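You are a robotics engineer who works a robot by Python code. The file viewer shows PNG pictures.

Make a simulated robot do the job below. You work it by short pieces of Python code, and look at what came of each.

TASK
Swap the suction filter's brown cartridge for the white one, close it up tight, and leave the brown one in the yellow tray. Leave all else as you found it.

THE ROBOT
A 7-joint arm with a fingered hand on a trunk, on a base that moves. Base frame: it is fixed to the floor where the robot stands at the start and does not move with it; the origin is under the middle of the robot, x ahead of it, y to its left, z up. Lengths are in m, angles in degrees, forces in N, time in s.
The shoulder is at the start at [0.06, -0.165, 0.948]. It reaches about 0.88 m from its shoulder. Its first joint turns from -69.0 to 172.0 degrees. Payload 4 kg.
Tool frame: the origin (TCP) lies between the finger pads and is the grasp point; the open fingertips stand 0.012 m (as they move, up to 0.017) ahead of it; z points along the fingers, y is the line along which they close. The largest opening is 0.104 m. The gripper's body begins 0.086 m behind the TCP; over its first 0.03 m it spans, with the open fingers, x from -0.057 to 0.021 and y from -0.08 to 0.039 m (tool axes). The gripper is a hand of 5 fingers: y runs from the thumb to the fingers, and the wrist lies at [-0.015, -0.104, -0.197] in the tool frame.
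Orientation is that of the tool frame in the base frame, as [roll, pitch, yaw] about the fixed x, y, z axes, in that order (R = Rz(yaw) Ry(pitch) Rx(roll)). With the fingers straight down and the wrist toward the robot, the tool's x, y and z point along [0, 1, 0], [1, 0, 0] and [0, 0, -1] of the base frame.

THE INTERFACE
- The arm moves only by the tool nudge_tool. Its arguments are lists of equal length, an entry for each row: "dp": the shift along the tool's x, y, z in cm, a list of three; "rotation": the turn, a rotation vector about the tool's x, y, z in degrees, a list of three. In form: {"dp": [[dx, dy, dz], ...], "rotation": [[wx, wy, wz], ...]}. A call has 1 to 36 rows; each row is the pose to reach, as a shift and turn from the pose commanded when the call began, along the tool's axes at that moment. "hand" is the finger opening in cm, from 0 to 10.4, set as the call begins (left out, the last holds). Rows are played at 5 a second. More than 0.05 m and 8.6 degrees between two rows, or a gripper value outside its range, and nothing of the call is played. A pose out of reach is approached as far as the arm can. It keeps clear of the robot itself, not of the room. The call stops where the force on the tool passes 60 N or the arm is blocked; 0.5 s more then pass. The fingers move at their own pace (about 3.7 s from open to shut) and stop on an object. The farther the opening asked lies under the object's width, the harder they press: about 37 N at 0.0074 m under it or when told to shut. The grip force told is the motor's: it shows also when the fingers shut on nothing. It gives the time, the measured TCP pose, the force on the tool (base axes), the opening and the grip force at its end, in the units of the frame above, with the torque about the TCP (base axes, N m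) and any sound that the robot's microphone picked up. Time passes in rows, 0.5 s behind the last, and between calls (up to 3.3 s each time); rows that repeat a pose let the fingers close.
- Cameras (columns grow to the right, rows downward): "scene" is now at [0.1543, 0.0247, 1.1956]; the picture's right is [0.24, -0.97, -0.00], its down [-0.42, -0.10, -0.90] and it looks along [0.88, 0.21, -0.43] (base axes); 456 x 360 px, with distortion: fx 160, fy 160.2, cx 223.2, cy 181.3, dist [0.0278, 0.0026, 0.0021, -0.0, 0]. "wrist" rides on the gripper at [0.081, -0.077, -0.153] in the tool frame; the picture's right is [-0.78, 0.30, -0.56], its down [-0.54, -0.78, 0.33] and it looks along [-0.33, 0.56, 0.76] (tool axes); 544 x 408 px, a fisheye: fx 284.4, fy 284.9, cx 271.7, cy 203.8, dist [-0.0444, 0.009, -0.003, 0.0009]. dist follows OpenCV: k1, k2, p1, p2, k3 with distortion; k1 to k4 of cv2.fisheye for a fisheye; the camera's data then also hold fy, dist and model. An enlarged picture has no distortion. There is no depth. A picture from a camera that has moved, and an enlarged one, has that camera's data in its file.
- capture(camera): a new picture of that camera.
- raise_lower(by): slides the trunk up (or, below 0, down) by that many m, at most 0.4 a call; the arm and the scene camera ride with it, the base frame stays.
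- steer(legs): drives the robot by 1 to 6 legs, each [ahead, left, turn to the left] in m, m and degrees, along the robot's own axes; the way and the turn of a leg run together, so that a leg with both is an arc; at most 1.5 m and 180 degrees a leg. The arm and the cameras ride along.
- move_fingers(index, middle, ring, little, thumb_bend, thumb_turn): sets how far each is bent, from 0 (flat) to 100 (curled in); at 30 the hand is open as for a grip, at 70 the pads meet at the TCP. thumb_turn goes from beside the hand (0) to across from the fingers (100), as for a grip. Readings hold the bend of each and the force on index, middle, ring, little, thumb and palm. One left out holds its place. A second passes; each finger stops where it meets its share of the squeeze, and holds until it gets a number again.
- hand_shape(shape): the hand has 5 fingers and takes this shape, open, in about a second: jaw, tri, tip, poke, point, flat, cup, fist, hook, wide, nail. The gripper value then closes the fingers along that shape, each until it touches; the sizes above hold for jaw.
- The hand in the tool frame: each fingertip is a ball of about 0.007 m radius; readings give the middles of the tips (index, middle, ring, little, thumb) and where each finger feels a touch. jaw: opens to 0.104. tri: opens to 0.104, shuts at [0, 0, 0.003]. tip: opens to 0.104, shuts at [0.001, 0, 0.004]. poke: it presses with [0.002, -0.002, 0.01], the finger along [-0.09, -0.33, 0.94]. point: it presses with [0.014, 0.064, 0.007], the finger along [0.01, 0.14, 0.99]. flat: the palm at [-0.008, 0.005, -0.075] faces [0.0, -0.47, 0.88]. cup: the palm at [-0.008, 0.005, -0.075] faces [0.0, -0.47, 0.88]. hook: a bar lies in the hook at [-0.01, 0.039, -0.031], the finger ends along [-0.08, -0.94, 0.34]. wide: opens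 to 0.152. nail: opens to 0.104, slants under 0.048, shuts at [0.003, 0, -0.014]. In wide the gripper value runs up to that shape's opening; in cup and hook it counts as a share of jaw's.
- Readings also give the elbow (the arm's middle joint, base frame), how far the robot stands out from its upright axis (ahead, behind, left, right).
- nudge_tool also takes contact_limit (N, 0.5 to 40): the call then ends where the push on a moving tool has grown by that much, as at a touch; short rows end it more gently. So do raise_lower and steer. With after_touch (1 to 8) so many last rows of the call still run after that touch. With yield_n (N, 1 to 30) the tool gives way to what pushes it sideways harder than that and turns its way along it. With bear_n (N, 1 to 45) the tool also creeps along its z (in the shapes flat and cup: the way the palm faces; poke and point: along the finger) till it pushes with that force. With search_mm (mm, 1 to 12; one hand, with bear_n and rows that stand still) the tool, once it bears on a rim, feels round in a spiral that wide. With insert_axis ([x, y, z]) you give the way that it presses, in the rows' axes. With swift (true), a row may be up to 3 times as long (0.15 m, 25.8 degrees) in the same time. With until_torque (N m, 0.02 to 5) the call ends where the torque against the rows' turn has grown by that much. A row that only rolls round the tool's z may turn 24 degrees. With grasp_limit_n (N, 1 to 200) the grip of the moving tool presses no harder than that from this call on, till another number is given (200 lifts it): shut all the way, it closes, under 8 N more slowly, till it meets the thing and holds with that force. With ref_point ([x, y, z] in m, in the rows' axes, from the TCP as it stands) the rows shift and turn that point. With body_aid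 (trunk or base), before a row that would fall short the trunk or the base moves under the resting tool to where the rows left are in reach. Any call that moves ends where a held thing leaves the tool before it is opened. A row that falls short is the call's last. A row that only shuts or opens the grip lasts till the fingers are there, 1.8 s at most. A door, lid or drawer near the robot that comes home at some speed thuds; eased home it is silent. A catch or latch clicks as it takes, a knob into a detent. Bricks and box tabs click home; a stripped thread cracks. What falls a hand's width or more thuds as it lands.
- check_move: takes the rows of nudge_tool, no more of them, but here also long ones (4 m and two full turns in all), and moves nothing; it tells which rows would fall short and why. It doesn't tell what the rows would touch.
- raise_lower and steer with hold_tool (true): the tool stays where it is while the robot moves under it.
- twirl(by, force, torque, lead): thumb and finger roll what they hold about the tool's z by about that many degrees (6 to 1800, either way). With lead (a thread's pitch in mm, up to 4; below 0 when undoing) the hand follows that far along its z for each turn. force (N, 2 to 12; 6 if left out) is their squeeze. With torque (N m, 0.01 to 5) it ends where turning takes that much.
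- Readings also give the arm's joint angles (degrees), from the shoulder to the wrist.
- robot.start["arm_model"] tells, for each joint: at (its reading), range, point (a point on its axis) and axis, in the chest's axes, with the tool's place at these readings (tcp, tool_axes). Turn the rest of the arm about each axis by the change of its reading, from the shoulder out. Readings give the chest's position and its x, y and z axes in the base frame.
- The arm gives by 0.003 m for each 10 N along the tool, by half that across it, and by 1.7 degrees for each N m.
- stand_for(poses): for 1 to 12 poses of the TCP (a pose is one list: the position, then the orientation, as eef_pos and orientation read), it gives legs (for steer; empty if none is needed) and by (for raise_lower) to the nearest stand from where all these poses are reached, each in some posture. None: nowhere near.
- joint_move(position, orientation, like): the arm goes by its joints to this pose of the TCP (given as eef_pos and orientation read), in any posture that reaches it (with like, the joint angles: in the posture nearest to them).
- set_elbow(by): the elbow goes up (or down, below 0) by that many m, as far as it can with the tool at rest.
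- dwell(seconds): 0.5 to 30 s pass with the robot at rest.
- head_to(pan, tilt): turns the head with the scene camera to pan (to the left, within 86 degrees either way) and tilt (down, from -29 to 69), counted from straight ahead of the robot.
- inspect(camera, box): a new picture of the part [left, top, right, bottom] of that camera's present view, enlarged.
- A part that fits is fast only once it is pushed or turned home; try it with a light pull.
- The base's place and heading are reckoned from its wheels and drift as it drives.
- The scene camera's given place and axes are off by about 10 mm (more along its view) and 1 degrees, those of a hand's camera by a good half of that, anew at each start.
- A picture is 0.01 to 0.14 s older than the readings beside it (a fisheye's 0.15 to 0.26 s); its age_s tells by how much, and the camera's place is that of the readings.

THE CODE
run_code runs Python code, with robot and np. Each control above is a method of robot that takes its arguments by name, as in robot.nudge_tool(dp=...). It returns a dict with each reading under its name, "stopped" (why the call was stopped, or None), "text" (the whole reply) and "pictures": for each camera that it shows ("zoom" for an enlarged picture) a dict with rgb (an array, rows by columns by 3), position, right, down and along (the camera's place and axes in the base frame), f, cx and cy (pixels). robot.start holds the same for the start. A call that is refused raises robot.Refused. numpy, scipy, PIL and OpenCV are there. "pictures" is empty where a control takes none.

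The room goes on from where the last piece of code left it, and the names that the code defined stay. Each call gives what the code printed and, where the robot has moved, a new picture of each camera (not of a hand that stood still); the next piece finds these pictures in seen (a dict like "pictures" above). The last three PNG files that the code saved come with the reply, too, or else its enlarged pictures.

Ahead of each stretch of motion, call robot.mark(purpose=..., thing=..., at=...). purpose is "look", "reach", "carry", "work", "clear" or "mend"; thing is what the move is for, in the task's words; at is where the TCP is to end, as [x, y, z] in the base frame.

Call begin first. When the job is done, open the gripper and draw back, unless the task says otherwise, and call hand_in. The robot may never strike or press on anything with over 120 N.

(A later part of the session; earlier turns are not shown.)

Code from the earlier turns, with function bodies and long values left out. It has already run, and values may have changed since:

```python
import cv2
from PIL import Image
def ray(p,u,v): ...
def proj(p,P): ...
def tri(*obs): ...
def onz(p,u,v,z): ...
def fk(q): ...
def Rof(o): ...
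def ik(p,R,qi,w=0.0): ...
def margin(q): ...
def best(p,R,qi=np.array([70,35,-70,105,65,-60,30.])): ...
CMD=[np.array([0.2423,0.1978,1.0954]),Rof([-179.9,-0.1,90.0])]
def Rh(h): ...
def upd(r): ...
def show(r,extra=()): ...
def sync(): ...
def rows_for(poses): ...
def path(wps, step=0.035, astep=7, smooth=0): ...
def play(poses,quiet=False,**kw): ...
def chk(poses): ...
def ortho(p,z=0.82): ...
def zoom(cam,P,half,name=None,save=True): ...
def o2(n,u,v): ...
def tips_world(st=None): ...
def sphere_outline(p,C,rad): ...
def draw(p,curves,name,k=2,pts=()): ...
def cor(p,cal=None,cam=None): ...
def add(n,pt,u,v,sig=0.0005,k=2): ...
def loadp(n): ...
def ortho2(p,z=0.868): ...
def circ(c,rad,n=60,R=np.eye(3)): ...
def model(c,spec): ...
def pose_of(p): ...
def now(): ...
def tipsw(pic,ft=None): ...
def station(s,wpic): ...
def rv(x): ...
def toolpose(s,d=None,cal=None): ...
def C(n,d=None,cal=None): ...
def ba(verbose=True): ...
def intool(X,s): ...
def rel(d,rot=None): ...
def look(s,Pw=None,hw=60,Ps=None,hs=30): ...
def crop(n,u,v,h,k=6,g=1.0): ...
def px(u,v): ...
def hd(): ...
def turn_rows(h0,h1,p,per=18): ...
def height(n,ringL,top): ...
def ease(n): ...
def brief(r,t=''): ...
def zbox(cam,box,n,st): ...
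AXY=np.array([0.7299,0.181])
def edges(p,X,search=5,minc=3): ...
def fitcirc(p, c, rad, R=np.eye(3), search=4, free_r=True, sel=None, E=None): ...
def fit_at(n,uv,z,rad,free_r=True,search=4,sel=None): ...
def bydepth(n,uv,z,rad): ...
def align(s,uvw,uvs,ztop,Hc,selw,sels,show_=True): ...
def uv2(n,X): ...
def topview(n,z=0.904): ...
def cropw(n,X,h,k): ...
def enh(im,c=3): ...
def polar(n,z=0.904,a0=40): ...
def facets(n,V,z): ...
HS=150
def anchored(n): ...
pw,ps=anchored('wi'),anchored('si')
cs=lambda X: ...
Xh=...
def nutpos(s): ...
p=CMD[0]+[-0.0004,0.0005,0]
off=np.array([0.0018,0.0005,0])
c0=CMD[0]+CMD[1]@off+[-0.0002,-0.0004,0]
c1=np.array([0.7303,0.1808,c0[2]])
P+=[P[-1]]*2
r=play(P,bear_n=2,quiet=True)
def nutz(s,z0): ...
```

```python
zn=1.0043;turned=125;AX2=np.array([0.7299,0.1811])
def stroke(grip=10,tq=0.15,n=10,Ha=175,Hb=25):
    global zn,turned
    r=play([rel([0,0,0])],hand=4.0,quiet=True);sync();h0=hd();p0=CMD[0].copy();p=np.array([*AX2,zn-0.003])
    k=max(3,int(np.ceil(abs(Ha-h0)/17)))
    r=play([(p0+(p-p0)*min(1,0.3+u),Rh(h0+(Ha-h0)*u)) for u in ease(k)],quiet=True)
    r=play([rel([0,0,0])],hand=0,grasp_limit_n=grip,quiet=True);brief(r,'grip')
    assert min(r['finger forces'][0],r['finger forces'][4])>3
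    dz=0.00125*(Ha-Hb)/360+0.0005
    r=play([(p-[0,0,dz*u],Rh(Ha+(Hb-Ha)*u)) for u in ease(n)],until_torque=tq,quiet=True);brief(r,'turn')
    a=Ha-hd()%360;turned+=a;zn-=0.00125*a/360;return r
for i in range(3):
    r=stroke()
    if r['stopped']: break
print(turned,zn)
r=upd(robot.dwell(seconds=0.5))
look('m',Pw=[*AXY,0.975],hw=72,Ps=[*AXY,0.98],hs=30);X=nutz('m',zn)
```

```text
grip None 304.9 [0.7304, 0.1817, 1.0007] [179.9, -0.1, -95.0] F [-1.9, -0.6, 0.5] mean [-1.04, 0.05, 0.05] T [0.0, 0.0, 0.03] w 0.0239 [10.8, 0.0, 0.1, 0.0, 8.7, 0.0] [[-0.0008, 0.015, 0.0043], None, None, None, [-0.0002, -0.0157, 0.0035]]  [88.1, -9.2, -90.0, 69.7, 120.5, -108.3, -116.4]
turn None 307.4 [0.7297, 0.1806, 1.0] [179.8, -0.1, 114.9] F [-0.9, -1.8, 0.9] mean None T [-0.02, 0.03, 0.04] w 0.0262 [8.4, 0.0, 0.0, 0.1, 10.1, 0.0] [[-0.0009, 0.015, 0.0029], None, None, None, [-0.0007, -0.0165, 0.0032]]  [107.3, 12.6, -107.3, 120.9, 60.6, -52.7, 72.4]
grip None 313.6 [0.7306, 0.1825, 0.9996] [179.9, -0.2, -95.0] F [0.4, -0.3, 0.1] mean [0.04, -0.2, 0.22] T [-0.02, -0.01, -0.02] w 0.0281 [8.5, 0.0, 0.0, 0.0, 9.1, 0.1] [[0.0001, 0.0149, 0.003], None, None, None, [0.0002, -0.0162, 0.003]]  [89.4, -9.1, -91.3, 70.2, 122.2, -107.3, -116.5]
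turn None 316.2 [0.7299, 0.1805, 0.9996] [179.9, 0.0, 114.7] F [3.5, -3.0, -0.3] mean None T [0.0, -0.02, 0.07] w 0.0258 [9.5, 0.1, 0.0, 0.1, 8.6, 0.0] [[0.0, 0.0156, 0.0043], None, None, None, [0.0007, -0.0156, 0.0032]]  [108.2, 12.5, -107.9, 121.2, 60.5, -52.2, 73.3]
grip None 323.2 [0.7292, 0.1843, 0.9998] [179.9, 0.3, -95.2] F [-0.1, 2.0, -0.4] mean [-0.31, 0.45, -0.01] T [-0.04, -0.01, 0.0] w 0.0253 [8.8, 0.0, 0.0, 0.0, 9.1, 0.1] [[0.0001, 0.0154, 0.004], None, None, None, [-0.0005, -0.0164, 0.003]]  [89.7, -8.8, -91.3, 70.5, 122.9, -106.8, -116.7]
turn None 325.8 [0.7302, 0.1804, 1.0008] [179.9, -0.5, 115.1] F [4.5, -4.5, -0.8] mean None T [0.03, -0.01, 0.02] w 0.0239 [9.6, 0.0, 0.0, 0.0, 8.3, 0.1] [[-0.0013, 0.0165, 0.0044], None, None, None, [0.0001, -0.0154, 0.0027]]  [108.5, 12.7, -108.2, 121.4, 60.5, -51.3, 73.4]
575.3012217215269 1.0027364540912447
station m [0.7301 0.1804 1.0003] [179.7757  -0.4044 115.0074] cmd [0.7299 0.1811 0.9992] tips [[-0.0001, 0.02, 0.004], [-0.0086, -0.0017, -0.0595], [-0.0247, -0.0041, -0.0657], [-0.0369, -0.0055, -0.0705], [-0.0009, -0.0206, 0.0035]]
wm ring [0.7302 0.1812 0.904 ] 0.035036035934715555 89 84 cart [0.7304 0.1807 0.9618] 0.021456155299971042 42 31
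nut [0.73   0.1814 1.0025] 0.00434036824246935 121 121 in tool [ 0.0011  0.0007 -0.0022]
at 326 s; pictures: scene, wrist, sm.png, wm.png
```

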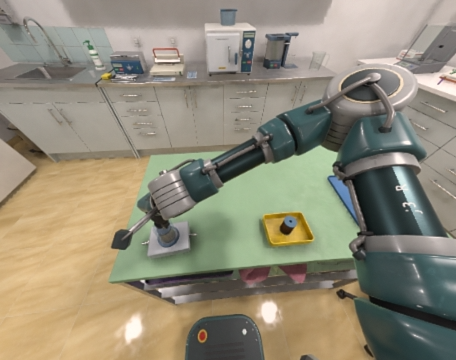

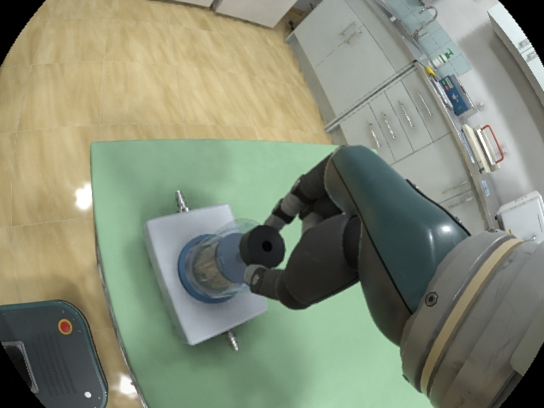

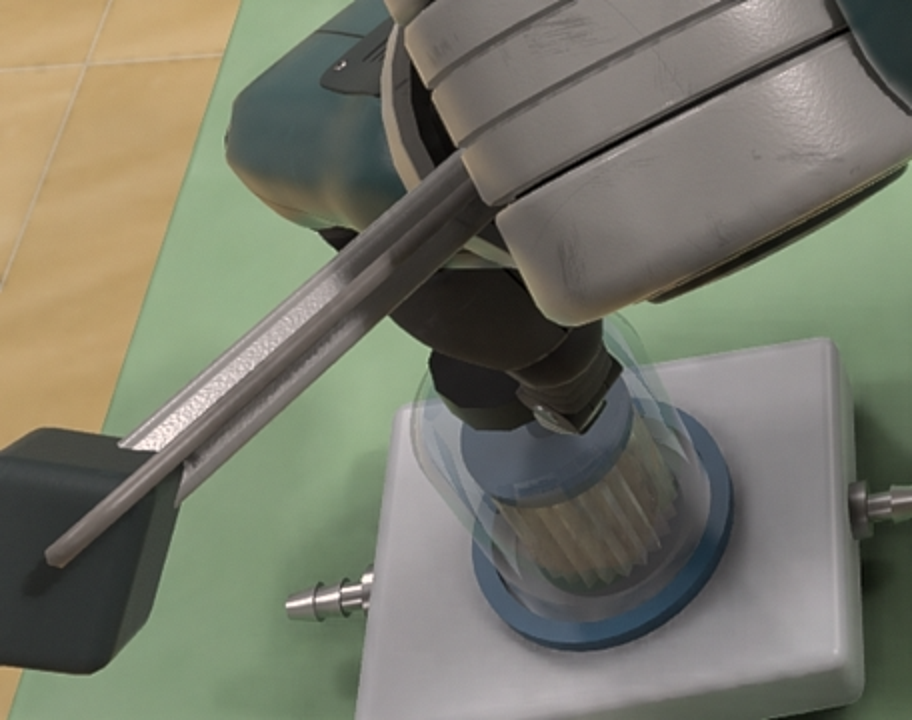

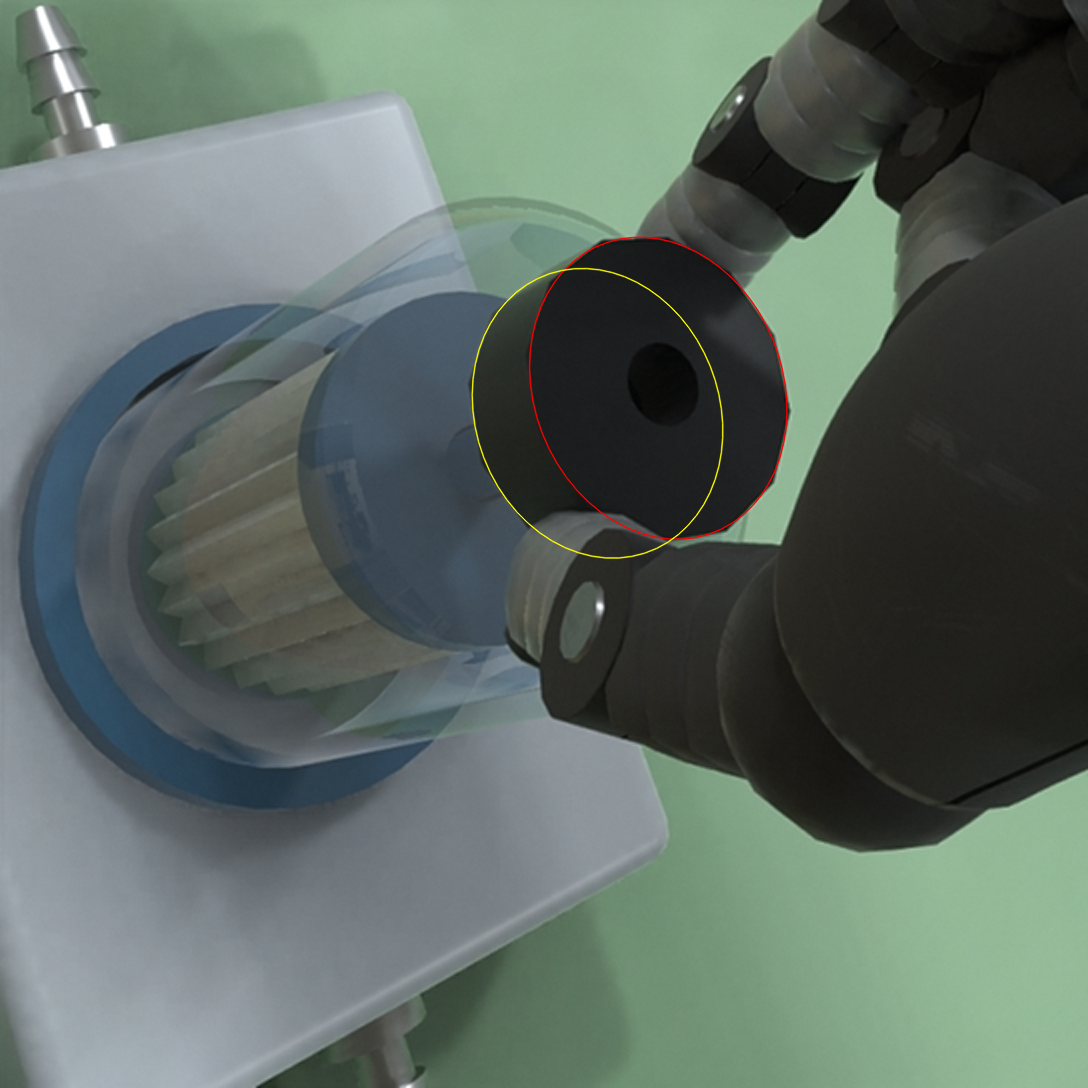

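```python
zn=1.0026;EA=np.array([-0.0007,0.0028,0]);EB=np.array([-0.0003,0.0003,0])
def stroke(grip=10,tq=0.15,n=10,Ha=175,Hb=25):
    global zn,turned,EA,EB
    r=play([rel([0,0,0])],hand=4.0,quiet=True);h0=np.degrees(np.arctan2(CMD[1][1,1],CMD[1][0,1]))%360;p0=CMD[0].copy()
    print('free',r['eef_pos'],CMD[0])
    if h0<30: EB=0.5*EB+0.5*(np.array(r['eef_pos'])+[0,0.0004,0]-CMD[0])*[1,1,0]
    p=np.array([*AX2,zn-0.0035]);E=lambda h:EB+(EA-EB)*(h-25)/150
    k=max(3,int(np.ceil(abs(Ha-h0)/17)))
    r=play([(p0+(p-E(Ha)-p0)*u,Rh(h0+(Ha-h0)*u)) for u in ease(k)],quiet=True)
    r=play([rel([0,0,0])],hand=0,grasp_limit_n=grip,quiet=True);brief(r,'grip')
    assert min(r['finger forces'][0],r['finger forces'][4])>3
    pa=CMD[0].copy()
    if Ha>170: EA=0.5*EA+0.5*(np.array(r['eef_pos'])-CMD[0])*[1,1,0]
    pb=p-E(Hb)-[0,0,0.00125*(Ha-Hb)/360+0.0005]
    r=play([(pa+(pb-pa)*u,Rh(Ha+(Hb-Ha)*u)) for u in ease(n)],until_torque=tq,quiet=True);brief(r,'turn')
    a=Ha-hd()%360;turned+=a;zn-=0.00125*a/360;return r
for i in range(4):
    r=stroke()
    if r['stopped']: break
print(turned,zn,r['chest position'])
r=upd(robot.dwell(seconds=0.5))
look('n',Pw=[*AXY,0.975],hw=72,Ps=[*AXY,0.98],hs=30);X=nutz('n',zn)
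```

```text
free [0.73, 0.1804, 0.9997] [0.7299 0.1811 0.9992]
grip None 333.6 [0.7293, 0.1817, 0.9981] [-179.9, 0.3, -94.8] F [-0.5, 0.3, 0.8] mean [-0.12, 0.0, 0.08] T [0.0, 0.02, 0.01] w 0.0277 [9.2, 0.0, 0.0, 0.0, 9.5, 0.0] [[-0.0001, 0.0158, 0.0049], None, None, None, [0.0005, -0.0146, 0.0032]]  [89.6, -8.5, -91.6, 70.5, 122.5, -106.9, -117.3]
turn None 336.1 [0.728, 0.1814, 0.9989] [179.7, -0.7, 114.8] F [0.9, -3.4, -0.5] mean None T [0.01, 0.01, 0.03] w 0.0247 [9.2, 0.0, 0.0, 0.1, 9.3, 0.1] [[-0.0015, 0.0157, 0.0036], None, None, None, [0.0, -0.0151, 0.0031]]  [108.6, 12.4, -108.5, 121.6, 59.9, -51.3, 74.6]
free [0.7289, 0.183, 0.999] [0.73   0.1811 0.9981]
grip None 341.6 [0.7301, 0.1801, 0.9998] [179.8, -0.1, -95.1] F [-2.0, 0.1, -0.1] mean [-0.32, 0.09, 0.27] T [-0.01, 0.0, 0.06] w 0.0254 [9.5, 0.0, 0.1, 0.0, 8.7, 0.0] [[0.0003, 0.0164, 0.005], None, None, None, [-0.0003, -0.0153, 0.0027]]  [90.0, -8.7, -91.9, 70.2, 123.1, -107.0, -117.2]
turn None 344.1 [0.729, 0.1806, 0.999] [179.7, -0.4, 115.0] F [0.6, -0.4, 0.1] mean None T [0.03, 0.0, 0.04] w 0.0255 [9.5, 0.1, 0.0, 0.1, 9.3, 0.0] [[-0.0003, 0.016, 0.004], None, None, None, [0.0009, -0.0143, 0.0034]]  [108.9, 12.4, -109.0, 121.3, 60.1, -50.6, 74.1]
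free [0.7293, 0.1808, 0.999] [0.7305 0.1799 0.9976]
grip None 349.6 [0.7296, 0.1802, 0.9978] [-180.0, 0.3, -95.0] F [-1.9, 0.3, 0.6] mean [-0.82, 0.41, 0.09] T [0.01, 0.01, -0.04] w 0.0253 [10.1, 0.0, 0.1, 0.1, 8.9, 0.0] [[-0.0006, 0.0145, 0.0042], None, None, None, [-0.0005, -0.0155, 0.0024]]  [90.2, -8.6, -92.7, 70.4, 123.4, -106.2, -117.8]
turn None 352.1 [0.7295, 0.1809, 0.9972] [179.6, -0.5, 115.2] F [0.5, -0.4, -0.3] mean None T [-0.03, -0.02, 0.03] w 0.0258 [9.4, 0.0, 0.0, 0.1, 9.2, 0.0] [[0.0001, 0.0147, 0.0045], None, None, None, [0.0009, -0.0159, 0.0031]]  [109.7, 12.0, -109.9, 121.2, 59.9, -49.6, 74.8]
free [0.7294, 0.1808, 0.9971] [0.7308 0.1799 0.997 ]
grip None 357.3 [0.7305, 0.1816, 0.9971] [179.8, 0.3, -94.9] F [0.3, 0.1, 1.3] mean [-0.55, 0.22, -0.18] T [-0.04, -0.02, 0.02] w 0.0256 [9.4, 0.0, 0.0, 0.0, 9.0, 0.1] [[0.0002, 0.0147, 0.0038], None, None, None, [0.0005, -0.0162, 0.0033]]  [90.2, -8.6, -92.6, 70.5, 123.6, -106.2, -117.6]
turn None 359.9 [0.7302, 0.1813, 0.9961] [179.6, -0.3, 114.8] F [0.9, 2.3, -0.1] mean None T [0.05, -0.05, 0.04] w 0.0252 [10.6, 0.1, 0.0, 0.0, 8.8, 0.0] [[-0.0001, 0.0149, 0.0035], None, None, None, [0.0, -0.0151, 0.0029]]  [106.7, 12.9, -107.5, 121.4, 59.2, -52.6, 73.2]
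1175.5125663429585 1.0005159328311757 [0.3149, 0.1956, 1.2106]
station n [0.7304 0.1814 0.9963] [179.6454  -0.2038 115.0052] cmd [0.731  0.1799 0.9965] tips [[0.0001, 0.0182, 0.0041], [-0.009, -0.003, -0.0577], [-0.025, -0.0037, -0.0664], [-0.0374, -0.0051, -0.071], [-0.0003, -0.0213, 0.0025]]
wn ring [0.7304 0.181  0.904 ] 0.034923718138265634 90 85 cart [0.7304 0.1804 0.9618] 0.021584152234700782 39 33
nut [0.7301 0.1816 1.0005] 0.004208745931729454 116 111 in tool [ 0.0001  0.     -0.0041]
at 360 s; pictures: scene, wrist, sn.png, wn.png
```

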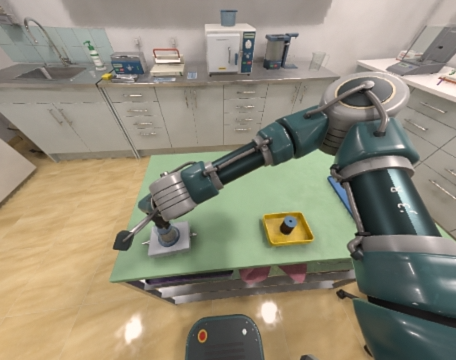

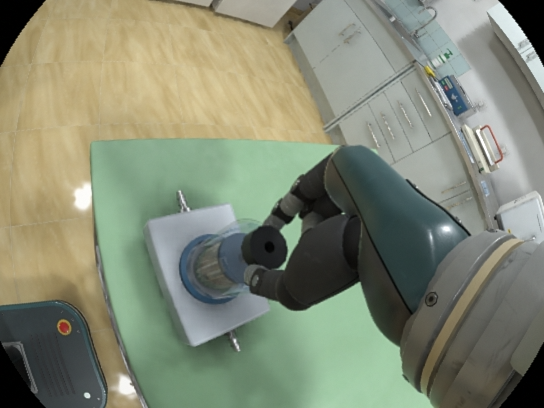

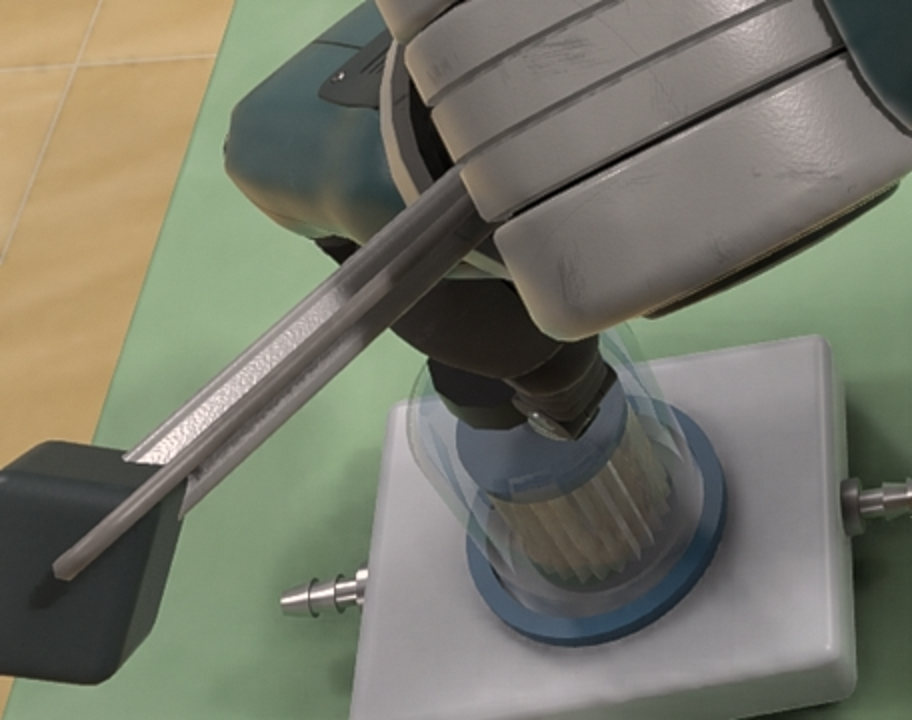

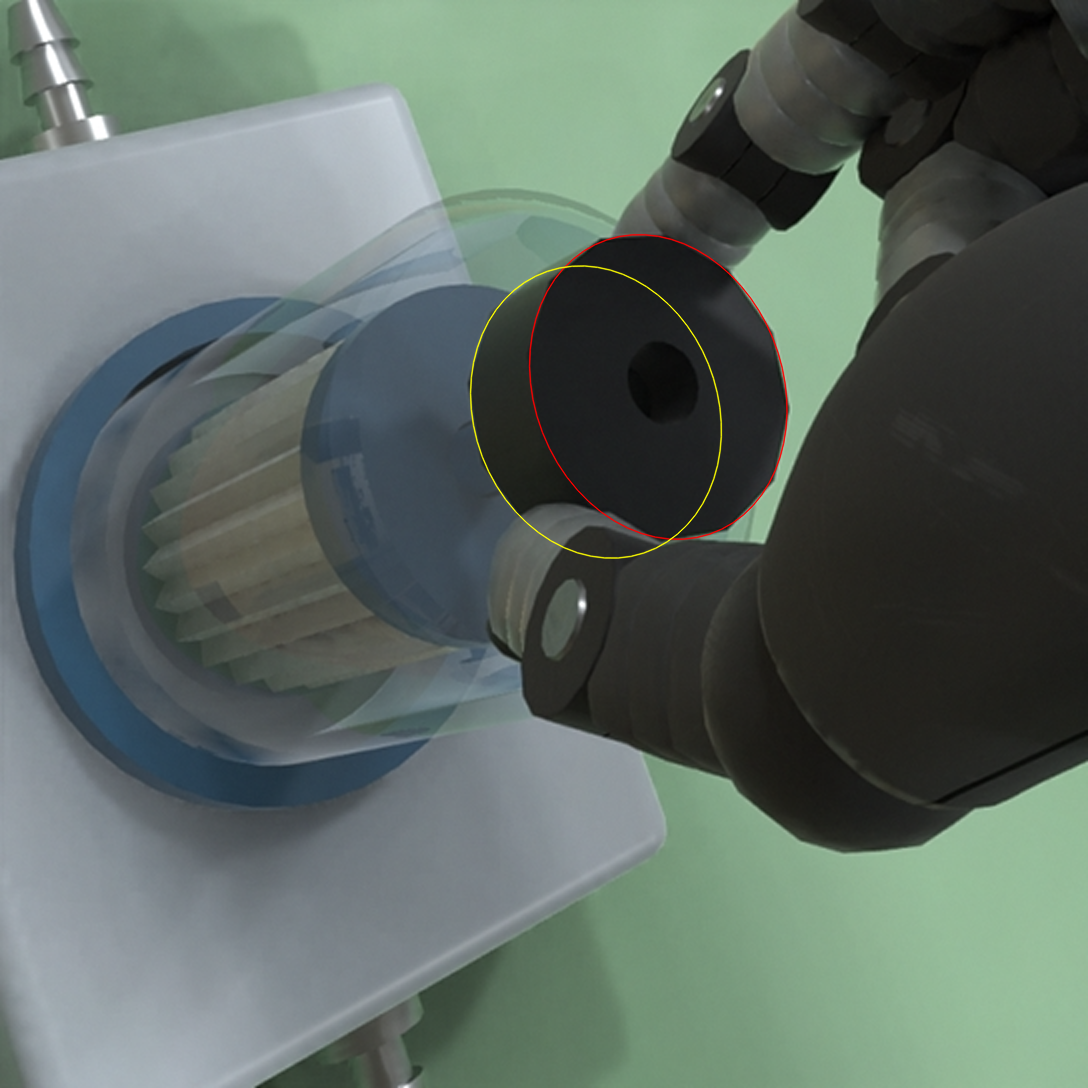

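```python
for i in range(3):
    r=stroke(grip=18,tq=0.15,n=15)
    if r['stopped']: break
print(turned,zn)
r=upd(robot.dwell(seconds=0.5));brief(r)
look('o',Pw=[*AXY,0.975],hw=72,Ps=[*AXY,0.98],hs=30);X=nutz('o',zn)
```

```text
free [0.7306, 0.1814, 0.996] [0.731  0.1799 0.9965]
grip None 367.1 [0.7286, 0.1801, 0.9971] [-180.0, 0.3, -94.8] F [-0.1, -1.0, 0.0] mean [0.11, -0.05, 0.04] T [0.0, 0.02, -0.01] w 0.0263 [15.9, 0.1, 0.1, 0.0, 16.2, 0.0] [[0.0003, 0.0141, 0.0034], None, None, None, [-0.0003, -0.0162, 0.0028]]  [89.6, -8.4, -91.9, 70.8, 122.5, -106.5, -117.4]
turn None 370.5 [0.7297, 0.182, 0.9972] [179.6, 0.0, 115.0] F [-0.4, 1.7, 0.7] mean None T [0.02, -0.04, 0.02] w 0.0244 [17.2, 0.0, 0.0, 0.1, 16.4, 0.0] [[-0.0005, 0.0166, 0.0045], None, None, None, [0.0004, -0.0155, 0.003]]  [108.4, 12.3, -109.0, 121.5, 59.4, -51.2, 74.2]
free [0.7301, 0.1806, 0.9969] [0.7307 0.1795 0.996 ]
grip None 376.5 [0.7308, 0.1793, 0.9967] [179.8, 0.2, -95.1] F [-1.3, 0.3, 1.1] mean [-0.41, -0.14, -0.02] T [0.0, 0.02, 0.06] w 0.0253 [16.5, 0.1, 0.0, 0.0, 15.7, 0.0] [[0.0006, 0.0152, 0.0042], None, None, None, [0.0003, -0.0155, 0.0029]]  [90.2, -8.7, -92.3, 70.3, 123.4, -106.5, -117.5]
turn None 379.9 [0.7299, 0.1812, 0.9953] [179.7, -0.5, 115.4] F [0.0, 2.6, 0.4] mean None T [-0.01, -0.03, 0.12] w 0.0248 [18.4, 0.0, 0.0, 0.0, 16.8, 0.1] [[0.0004, 0.0154, 0.0048], None, None, None, [-0.0014, -0.0164, 0.0029]]  [107.4, 12.7, -108.3, 121.2, 59.6, -51.5, 73.3]
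free [0.7298, 0.1803, 0.9957] [0.7306 0.1796 0.9955]
grip None 385.9 [0.7295, 0.1825, 0.9969] [179.9, 0.3, -94.7] F [0.1, -0.1, 0.7] mean [-0.27, 0.02, 0.09] T [-0.01, -0.02, 0.05] w 0.0255 [16.9, 0.0, 0.1, 0.0, 16.7, 0.0] [[-0.0008, 0.0149, 0.0037], None, None, None, [0.0, -0.0166, 0.0032]]  [90.2, -8.9, -92.9, 70.4, 123.4, -106.0, -117.9]
turn stopped in row 6: the torque grew by the amount asked; the commanded pose is now the measured one 387.8 [0.7319, 0.1842, 0.9956] [179.7, -0.2, -139.8] F [2.5, 2.4, 0.1] mean None T [0.0, -0.02, 0.2] w 0.024 [16.3, 0.0, 0.0, 0.0, 18.8, 0.0] [[0.0013, 0.014, 0.0038], None, None, None, [-0.0017, -0.0162, 0.0021]]  [89.1, 4.2, -91.5, 82.9, 125.9, -81.0, -80.6]
1519.916231532525 0.9993200867714898
 None 388.3 [0.732, 0.1843, 0.9956] [179.8, -0.1, -139.8] F [2.9, 3.4, 1.7] mean [3.3, 2.64, 0.53] T [-0.01, -0.03, 0.21] w 0.0238 [16.1, 0.1, 0.1, 0.0, 19.1, 0.0] [[0.0005, 0.0147, 0.0038], None, None, None, [-0.0002, -0.0157, 0.0021]]  [89.1, 4.2, -91.5, 82.9, 125.9, -81.0, -80.6]
station o [0.7318 0.1847 0.9952] [ 179.7575   -0.0762 -139.7861] cmd [0.7319 0.1842 0.9956] tips [[0.0008, 0.0175, 0.0037], [-0.0093, -0.0026, -0.0587], [-0.0248, -0.0041, -0.0659], [-0.0368, -0.0054, -0.0704], [-0.0039, -0.0204, 0.0026]]
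wo ring [0.7303 0.1824 0.904 ] 0.03497725502176248 93 90 cart [0.7306 0.1817 0.9618] 0.020895988279148826 65 64
nut [0.7293 0.1811 0.9993] 0.004228284232174857 118 114 in tool [ 0.0031 -0.0005 -0.0041]
at 388 s; pictures: scene, wrist, so.png, wo.png
```

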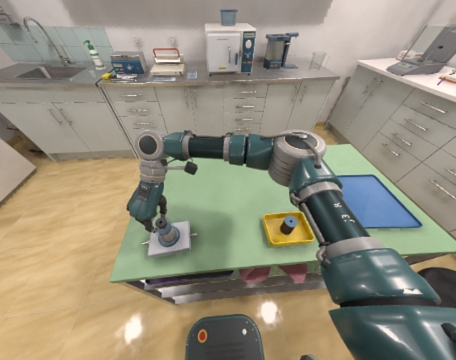

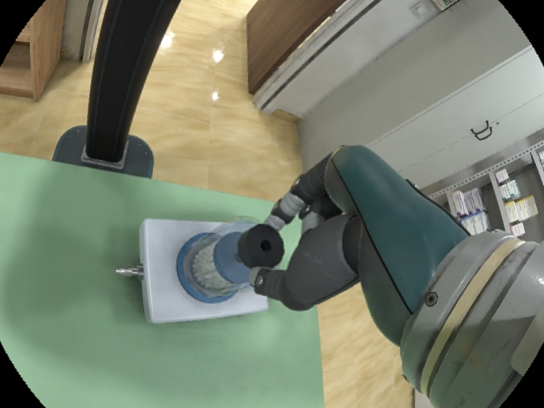

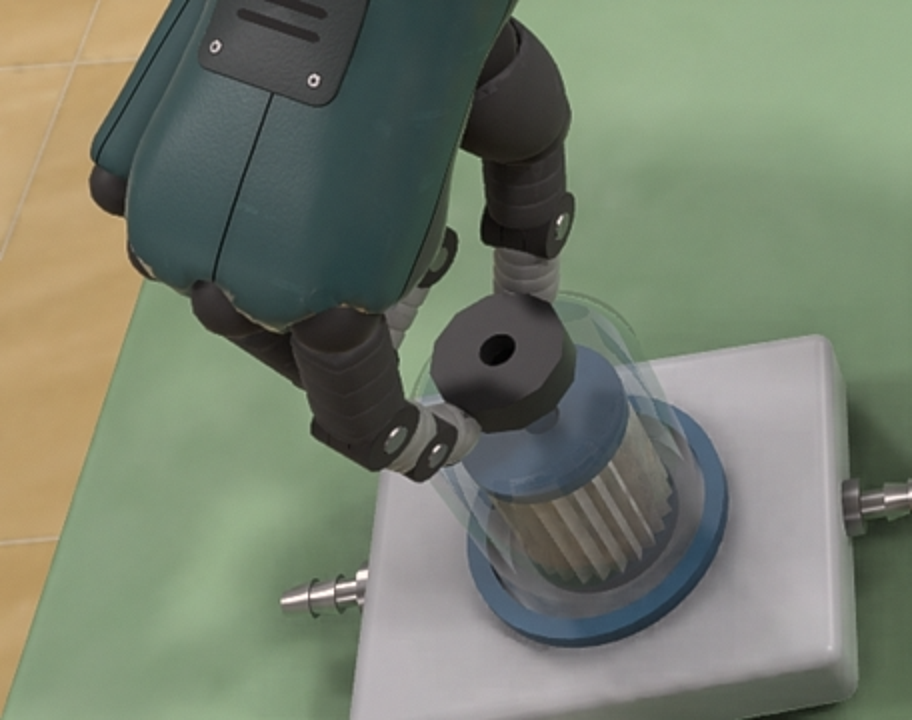

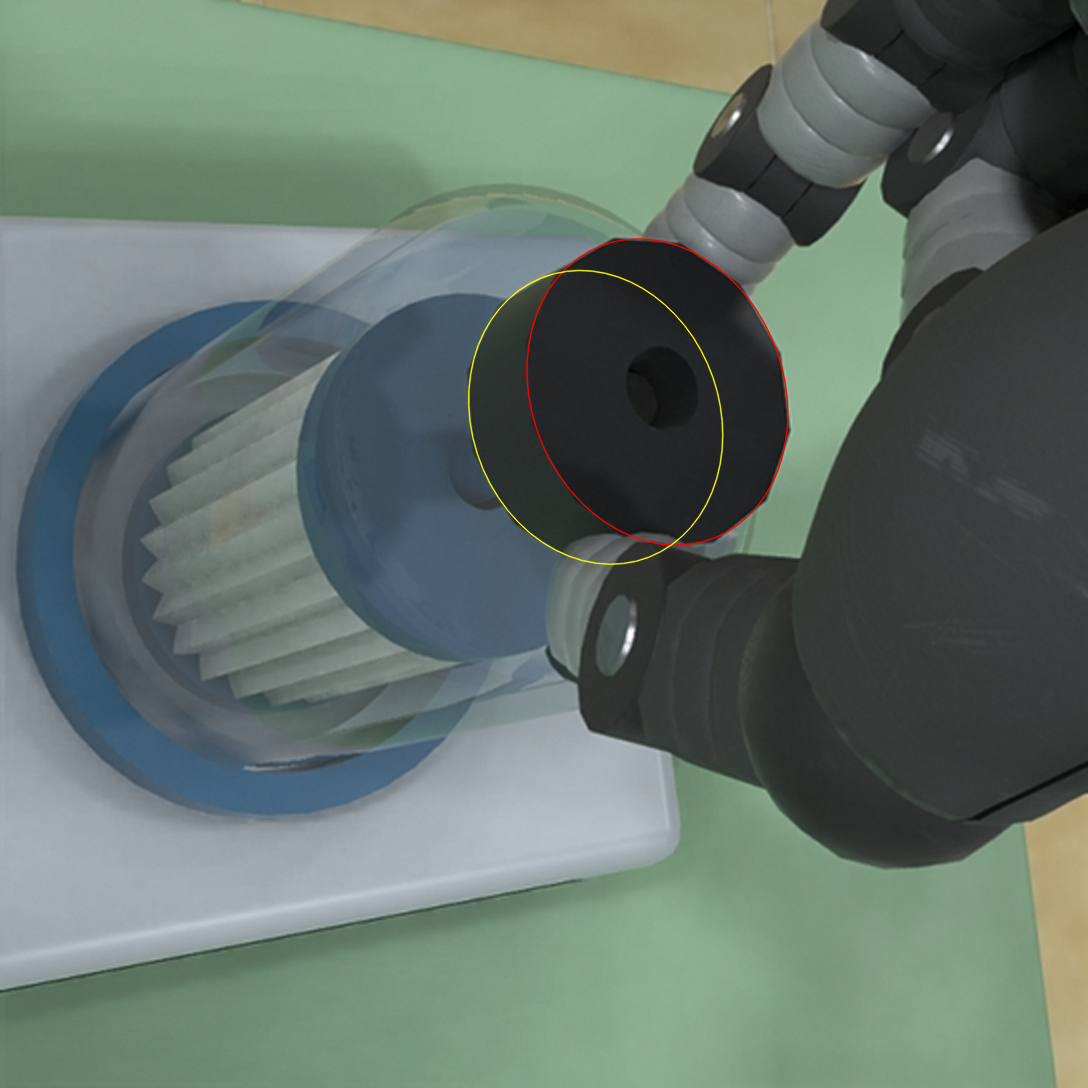

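```python
def holeview(n,z0=0.9995):
    p=C(n);best=None
    for dx,dy in ((0,0),(0.0015,0),(-0.0015,0),(0,0.0015),(0,-0.0015)):
        try: c=fitcirc(p,[AXY[0]+dx,AXY[1]+dy,z0],0.00425,search=6)
        except Exception as e: continue
        if best is None or c[3]>best[3]: best=c
    c=best[0];d=c-p['position'];u=np.r_[d[:2]/np.linalg.norm(d[:2]),0];v=np.array([-u[1],u[0],0]);tanv=np.linalg.norm(d[:2])/-d[2]
    g=np.linspace(-0.005,0.005,400);xx,yy=np.meshgrid(g,g[::-1]);X=c+xx[...,None]*u+yy[...,None]*v
    uv=proj(p,X.reshape(-1,3)).reshape(400,400,2).astype(np.float32);im=cv2.remap(np.array(p['rgb']),uv[...,0],uv[...,1],cv2.INTER_CUBIC).astype(float)
    lo,hi=np.percentile(im,[0.5,99.5]);im=np.clip((im-lo)/(hi-lo)*255,0,255).astype(np.uint8)
    for k in range(5,9): x=int(200+(3.0-k*tanv)*40);cv2.line(im,(x,190),(x,210),(255,0,0));cv2.putText(im,str(k),(x-4,185),0,0.4,(255,0,0),1)
    # facet phase from the outline of the top face
    th=np.radians(np.arange(0,360,1.0));E=edges(p,circ(c,0.0154,360),4,2);Q=np.array([onz(p,a,b,z0) for a,b in E])[:,:2]-c[:2];rr=np.linalg.norm(Q,axis=1);aa=np.degrees(np.arctan2(Q[:,1],Q[:,0]))
    sc=[]
    for ph in np.arange(0,30,0.5):
        m=rr*np.cos(np.radians((aa-ph)%30-15));sc.append(np.sum(np.exp(-((m-np.median(m))/0.0001)**2)))
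    print(n,*best,'tan',round(tanv,3),'vertex phase',np.argmax(sc)*0.5);return im
a=zoom('wrist',[*AXY,0.998],46,'wo2',False);a['st']='o'
Image.fromarray(np.hstack([holeview(n) for n in ('wD','wE','wo2')])).save('a.png')
```

```text
wD [0.7298 0.1812 0.9995] 0.004311327852167399 90 90 tan 0.749 vertex phase 10.5
wE [0.7315 0.1831 0.9995] 0.004327477348557382 73 71 tan 0.721 vertex phase 5.5
wo2 [0.7299 0.1823 0.9995] 0.004298527125540102 116 116 tan 0.726 vertex phase 23.0
at 388 s; pictures: a.png
```

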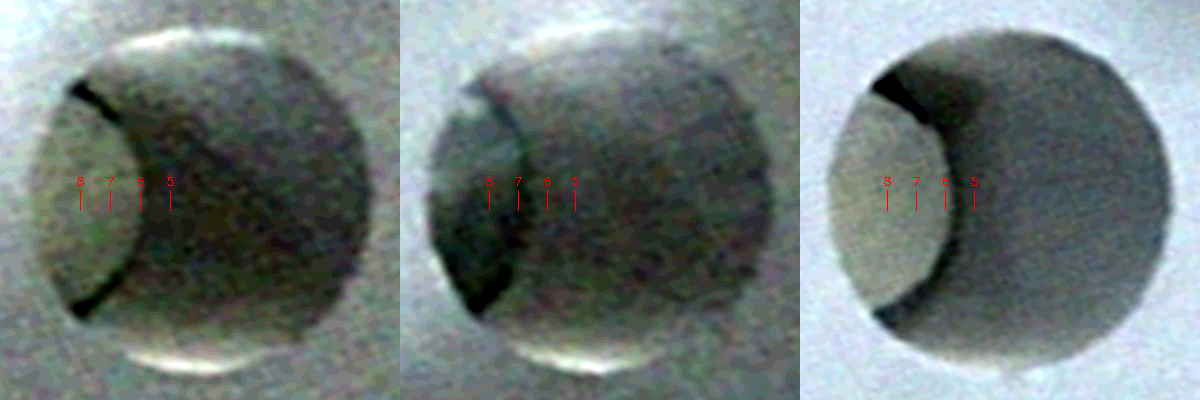

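```python
h0=hd()%360;p0=CMD[0].copy();p1=p0+[-0.0014,-0.0014,0]
P=[(p0+(p1-p0)*min(1,i/3),Rh(h0-2.5*i)) for i in range(1,9)]
r=play(P,hand=0,grasp_limit_n=24,until_torque=0.11,quiet=True);brief(r)
r=upd(robot.dwell(seconds=0.5));brief(r);print([k for k in r if k not in robot.start])
look('p',Pw=[*AXY,0.975],hw=72,Ps=[*AXY,0.98],hs=30)
a=zoom('wrist',[*AXY,0.998],46,'wp2',False);a['st']='p'
Image.fromarray(np.hstack([holeview(n) for n in ('wD','wo2','wp2')])).save('a.png')
```

```text
stopped in row 6: the torque grew by the amount asked; the commanded pose is now the measured one 390.2 [0.7346, 0.1801, 0.9958] [-180.0, 0.5, -151.7] F [7.9, 1.9, 0.0] mean None T [-0.02, 0.01, 0.38] w 0.0226 [20.8, 0.0, 0.1, 0.0, 27.7, 0.1] [[0.0015, 0.0134, 0.0035], None, None, None, [0.0013, -0.0164, 0.003]]  [90.2, 8.2, -92.5, 88.1, 124.5, -72.3, -70.6]
 None 390.7 [0.7348, 0.1818, 0.9969] [-179.9, 0.6, -151.2] F [7.7, 1.0, -0.3] mean [7.51, 1.49, -0.1] T [0.0, -0.05, 0.38] w 0.0226 [20.0, 0.0, 0.0, 0.0, 27.4, 0.0] [[0.0013, 0.0136, 0.0036], None, None, None, [0.0021, -0.0168, 0.0026]]  [90.3, 8.1, -92.5, 88.2, 124.4, -72.5, -70.8]
['mean force', 'touch']
station p [0.7345 0.1827 0.9968] [-179.8713    0.6215 -151.1925] cmd [0.7346 0.1801 0.9958] tips [[0.0003, 0.0173, 0.0026], [-0.0093, -0.0026, -0.0587], [-0.0248, -0.0041, -0.0659], [-0.0368, -0.0054, -0.0704], [-0.0005, -0.0212, 0.0033]]
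wD [0.7298 0.1812 0.9995] 0.004311327852167399 90 90 tan 0.749 vertex phase 10.5
wo2 [0.7299 0.1823 0.9995] 0.004298527125540102 116 116 tan 0.726 vertex phase 23.0
wp2 [0.7297 0.1791 0.9995] 0.0043212747901236245 114 112 tan 0.711 vertex phase 10.5
at 391 s; pictures: scene, wrist, sp.png, wp.png, a.png
```

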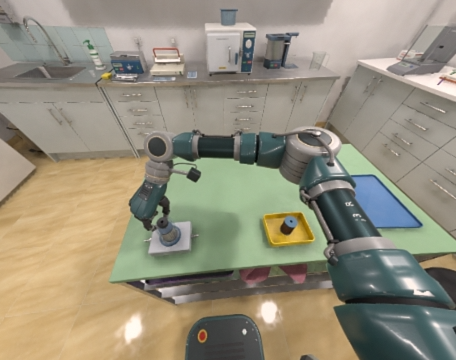

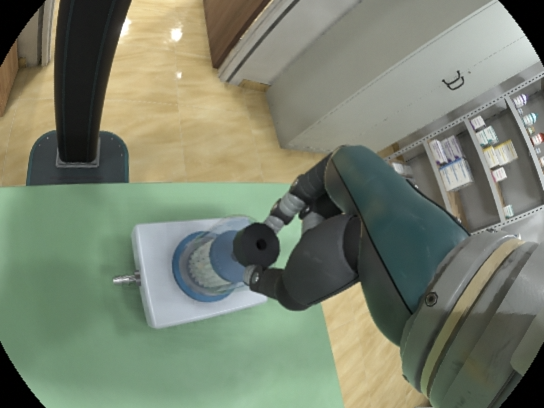

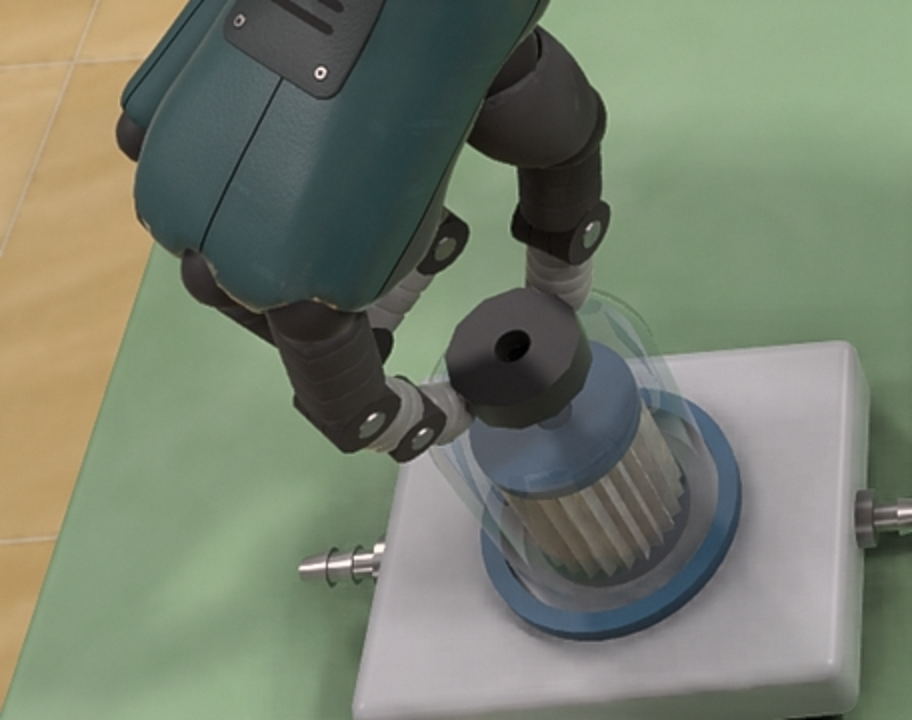

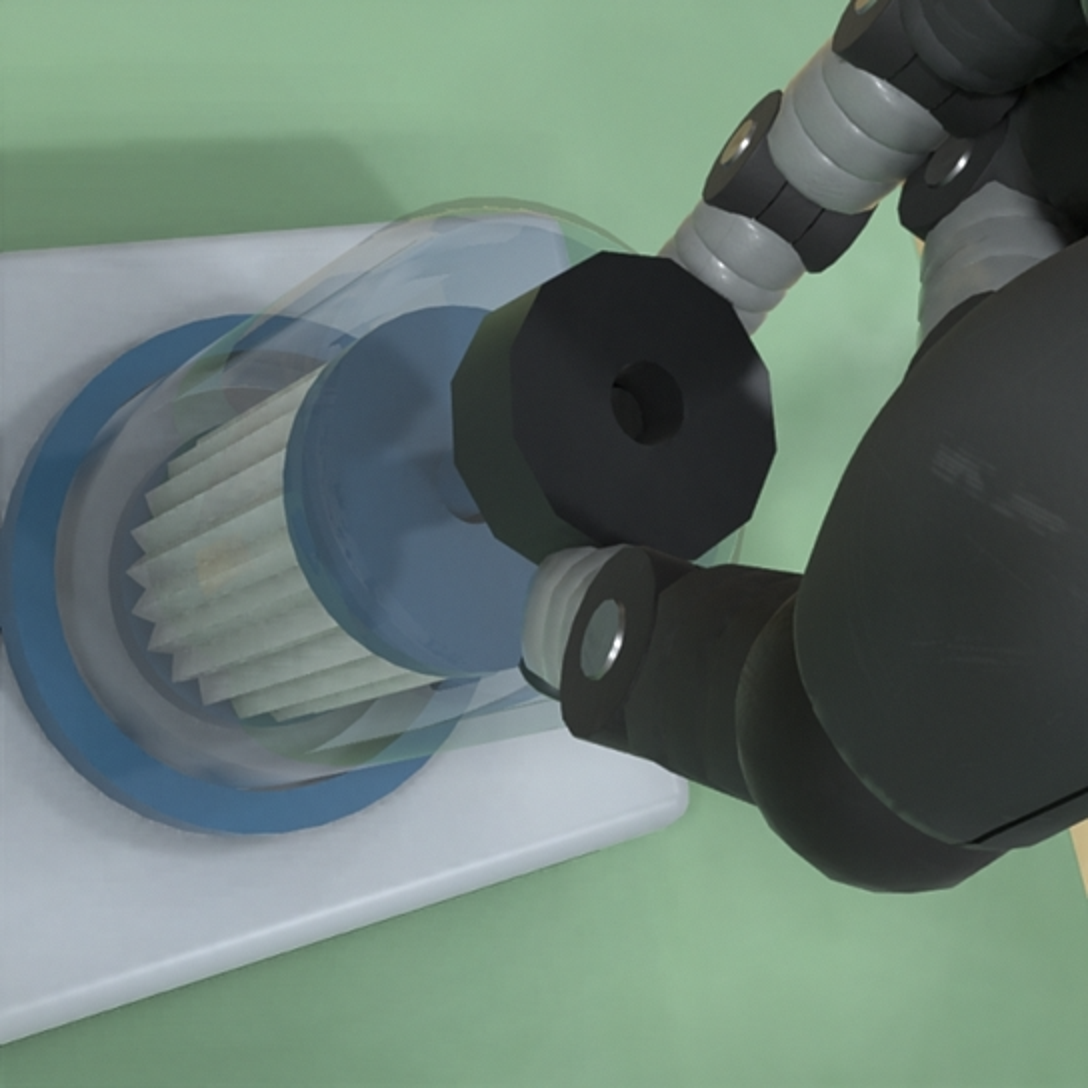

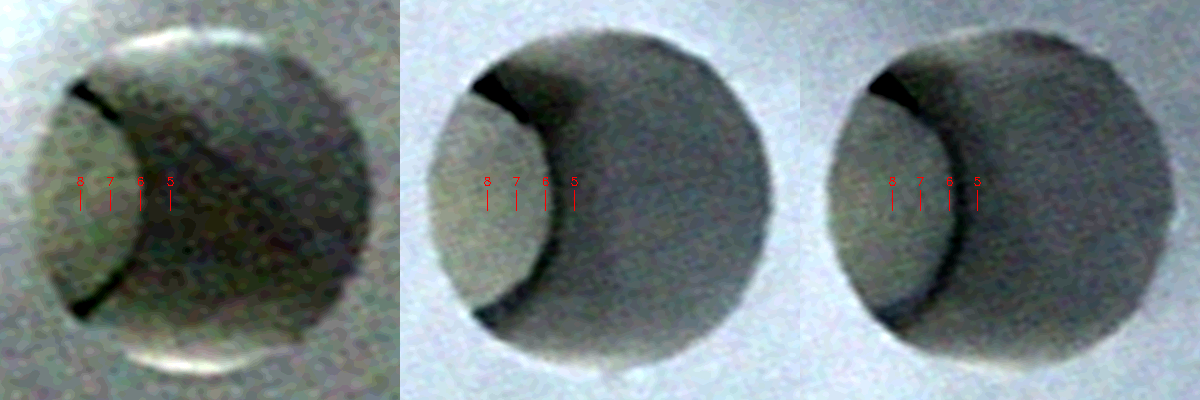

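```python
robot.mark(purpose='clear',thing="suction filter's nut",at=[0.72,0.08,1.13])
r=play([rel([0,0,0])],hand=5.4,grasp_limit_n=200,quiet=True);brief(r)
assert r['width']>0.045
p=CMD[0].copy();h0=hd()%360
r=play(path([(p+[0,0,0.06],Rh(h0)),([0.72,0.08,1.13],Rh(95))],step=0.025,smooth=0.8),hand=8,quiet=True);brief(r)
look('q',Pw=[*AXY,0.93],hw=60,Ps=[*AXY,0.92],hs=32)
zbox('scene',[250,195,326,255],'sqy','q');
```

```text
None 393.8 [0.7351, 0.1815, 0.9972] [180.0, 0.6, -151.5] F [0.5, -0.1, 0.5] mean [1.52, -0.79, 1.11] T [-0.01, 0.0, 0.0] w 0.0546 [0.0, 0.0, 0.0, 0.1, 0.0, 0.0] None  [90.1, 8.1, -92.4, 87.9, 124.4, -72.4, -70.6]
 None 396.0 [0.715, 0.0813, 1.1318] [179.9, -0.1, -174.9] F [0.1, 0.7, 0.6] mean None T [-0.02, -0.02, 0.01] w 0.0768 [0.1, 0.1, 0.0, 0.1, 0.0, 0.0] None  [102.6, 27.6, -85.4, 98.4, 130.7, -74.0, -50.5]
station q [0.7149 0.0818 1.1315] [ 179.7912   -0.1098 -174.8987] cmd [0.72 0.08 1.13] tips [[-0.0004, 0.047, 0.0032], [-0.0089, -0.0032, -0.0472], [-0.0248, -0.0057, -0.056], [-0.0361, -0.0086, -0.063], [-0.0005, -0.0481, 0.0032]]
at 396 s; pictures: scene, wrist, sq.png, wq.png, sqy.png
```

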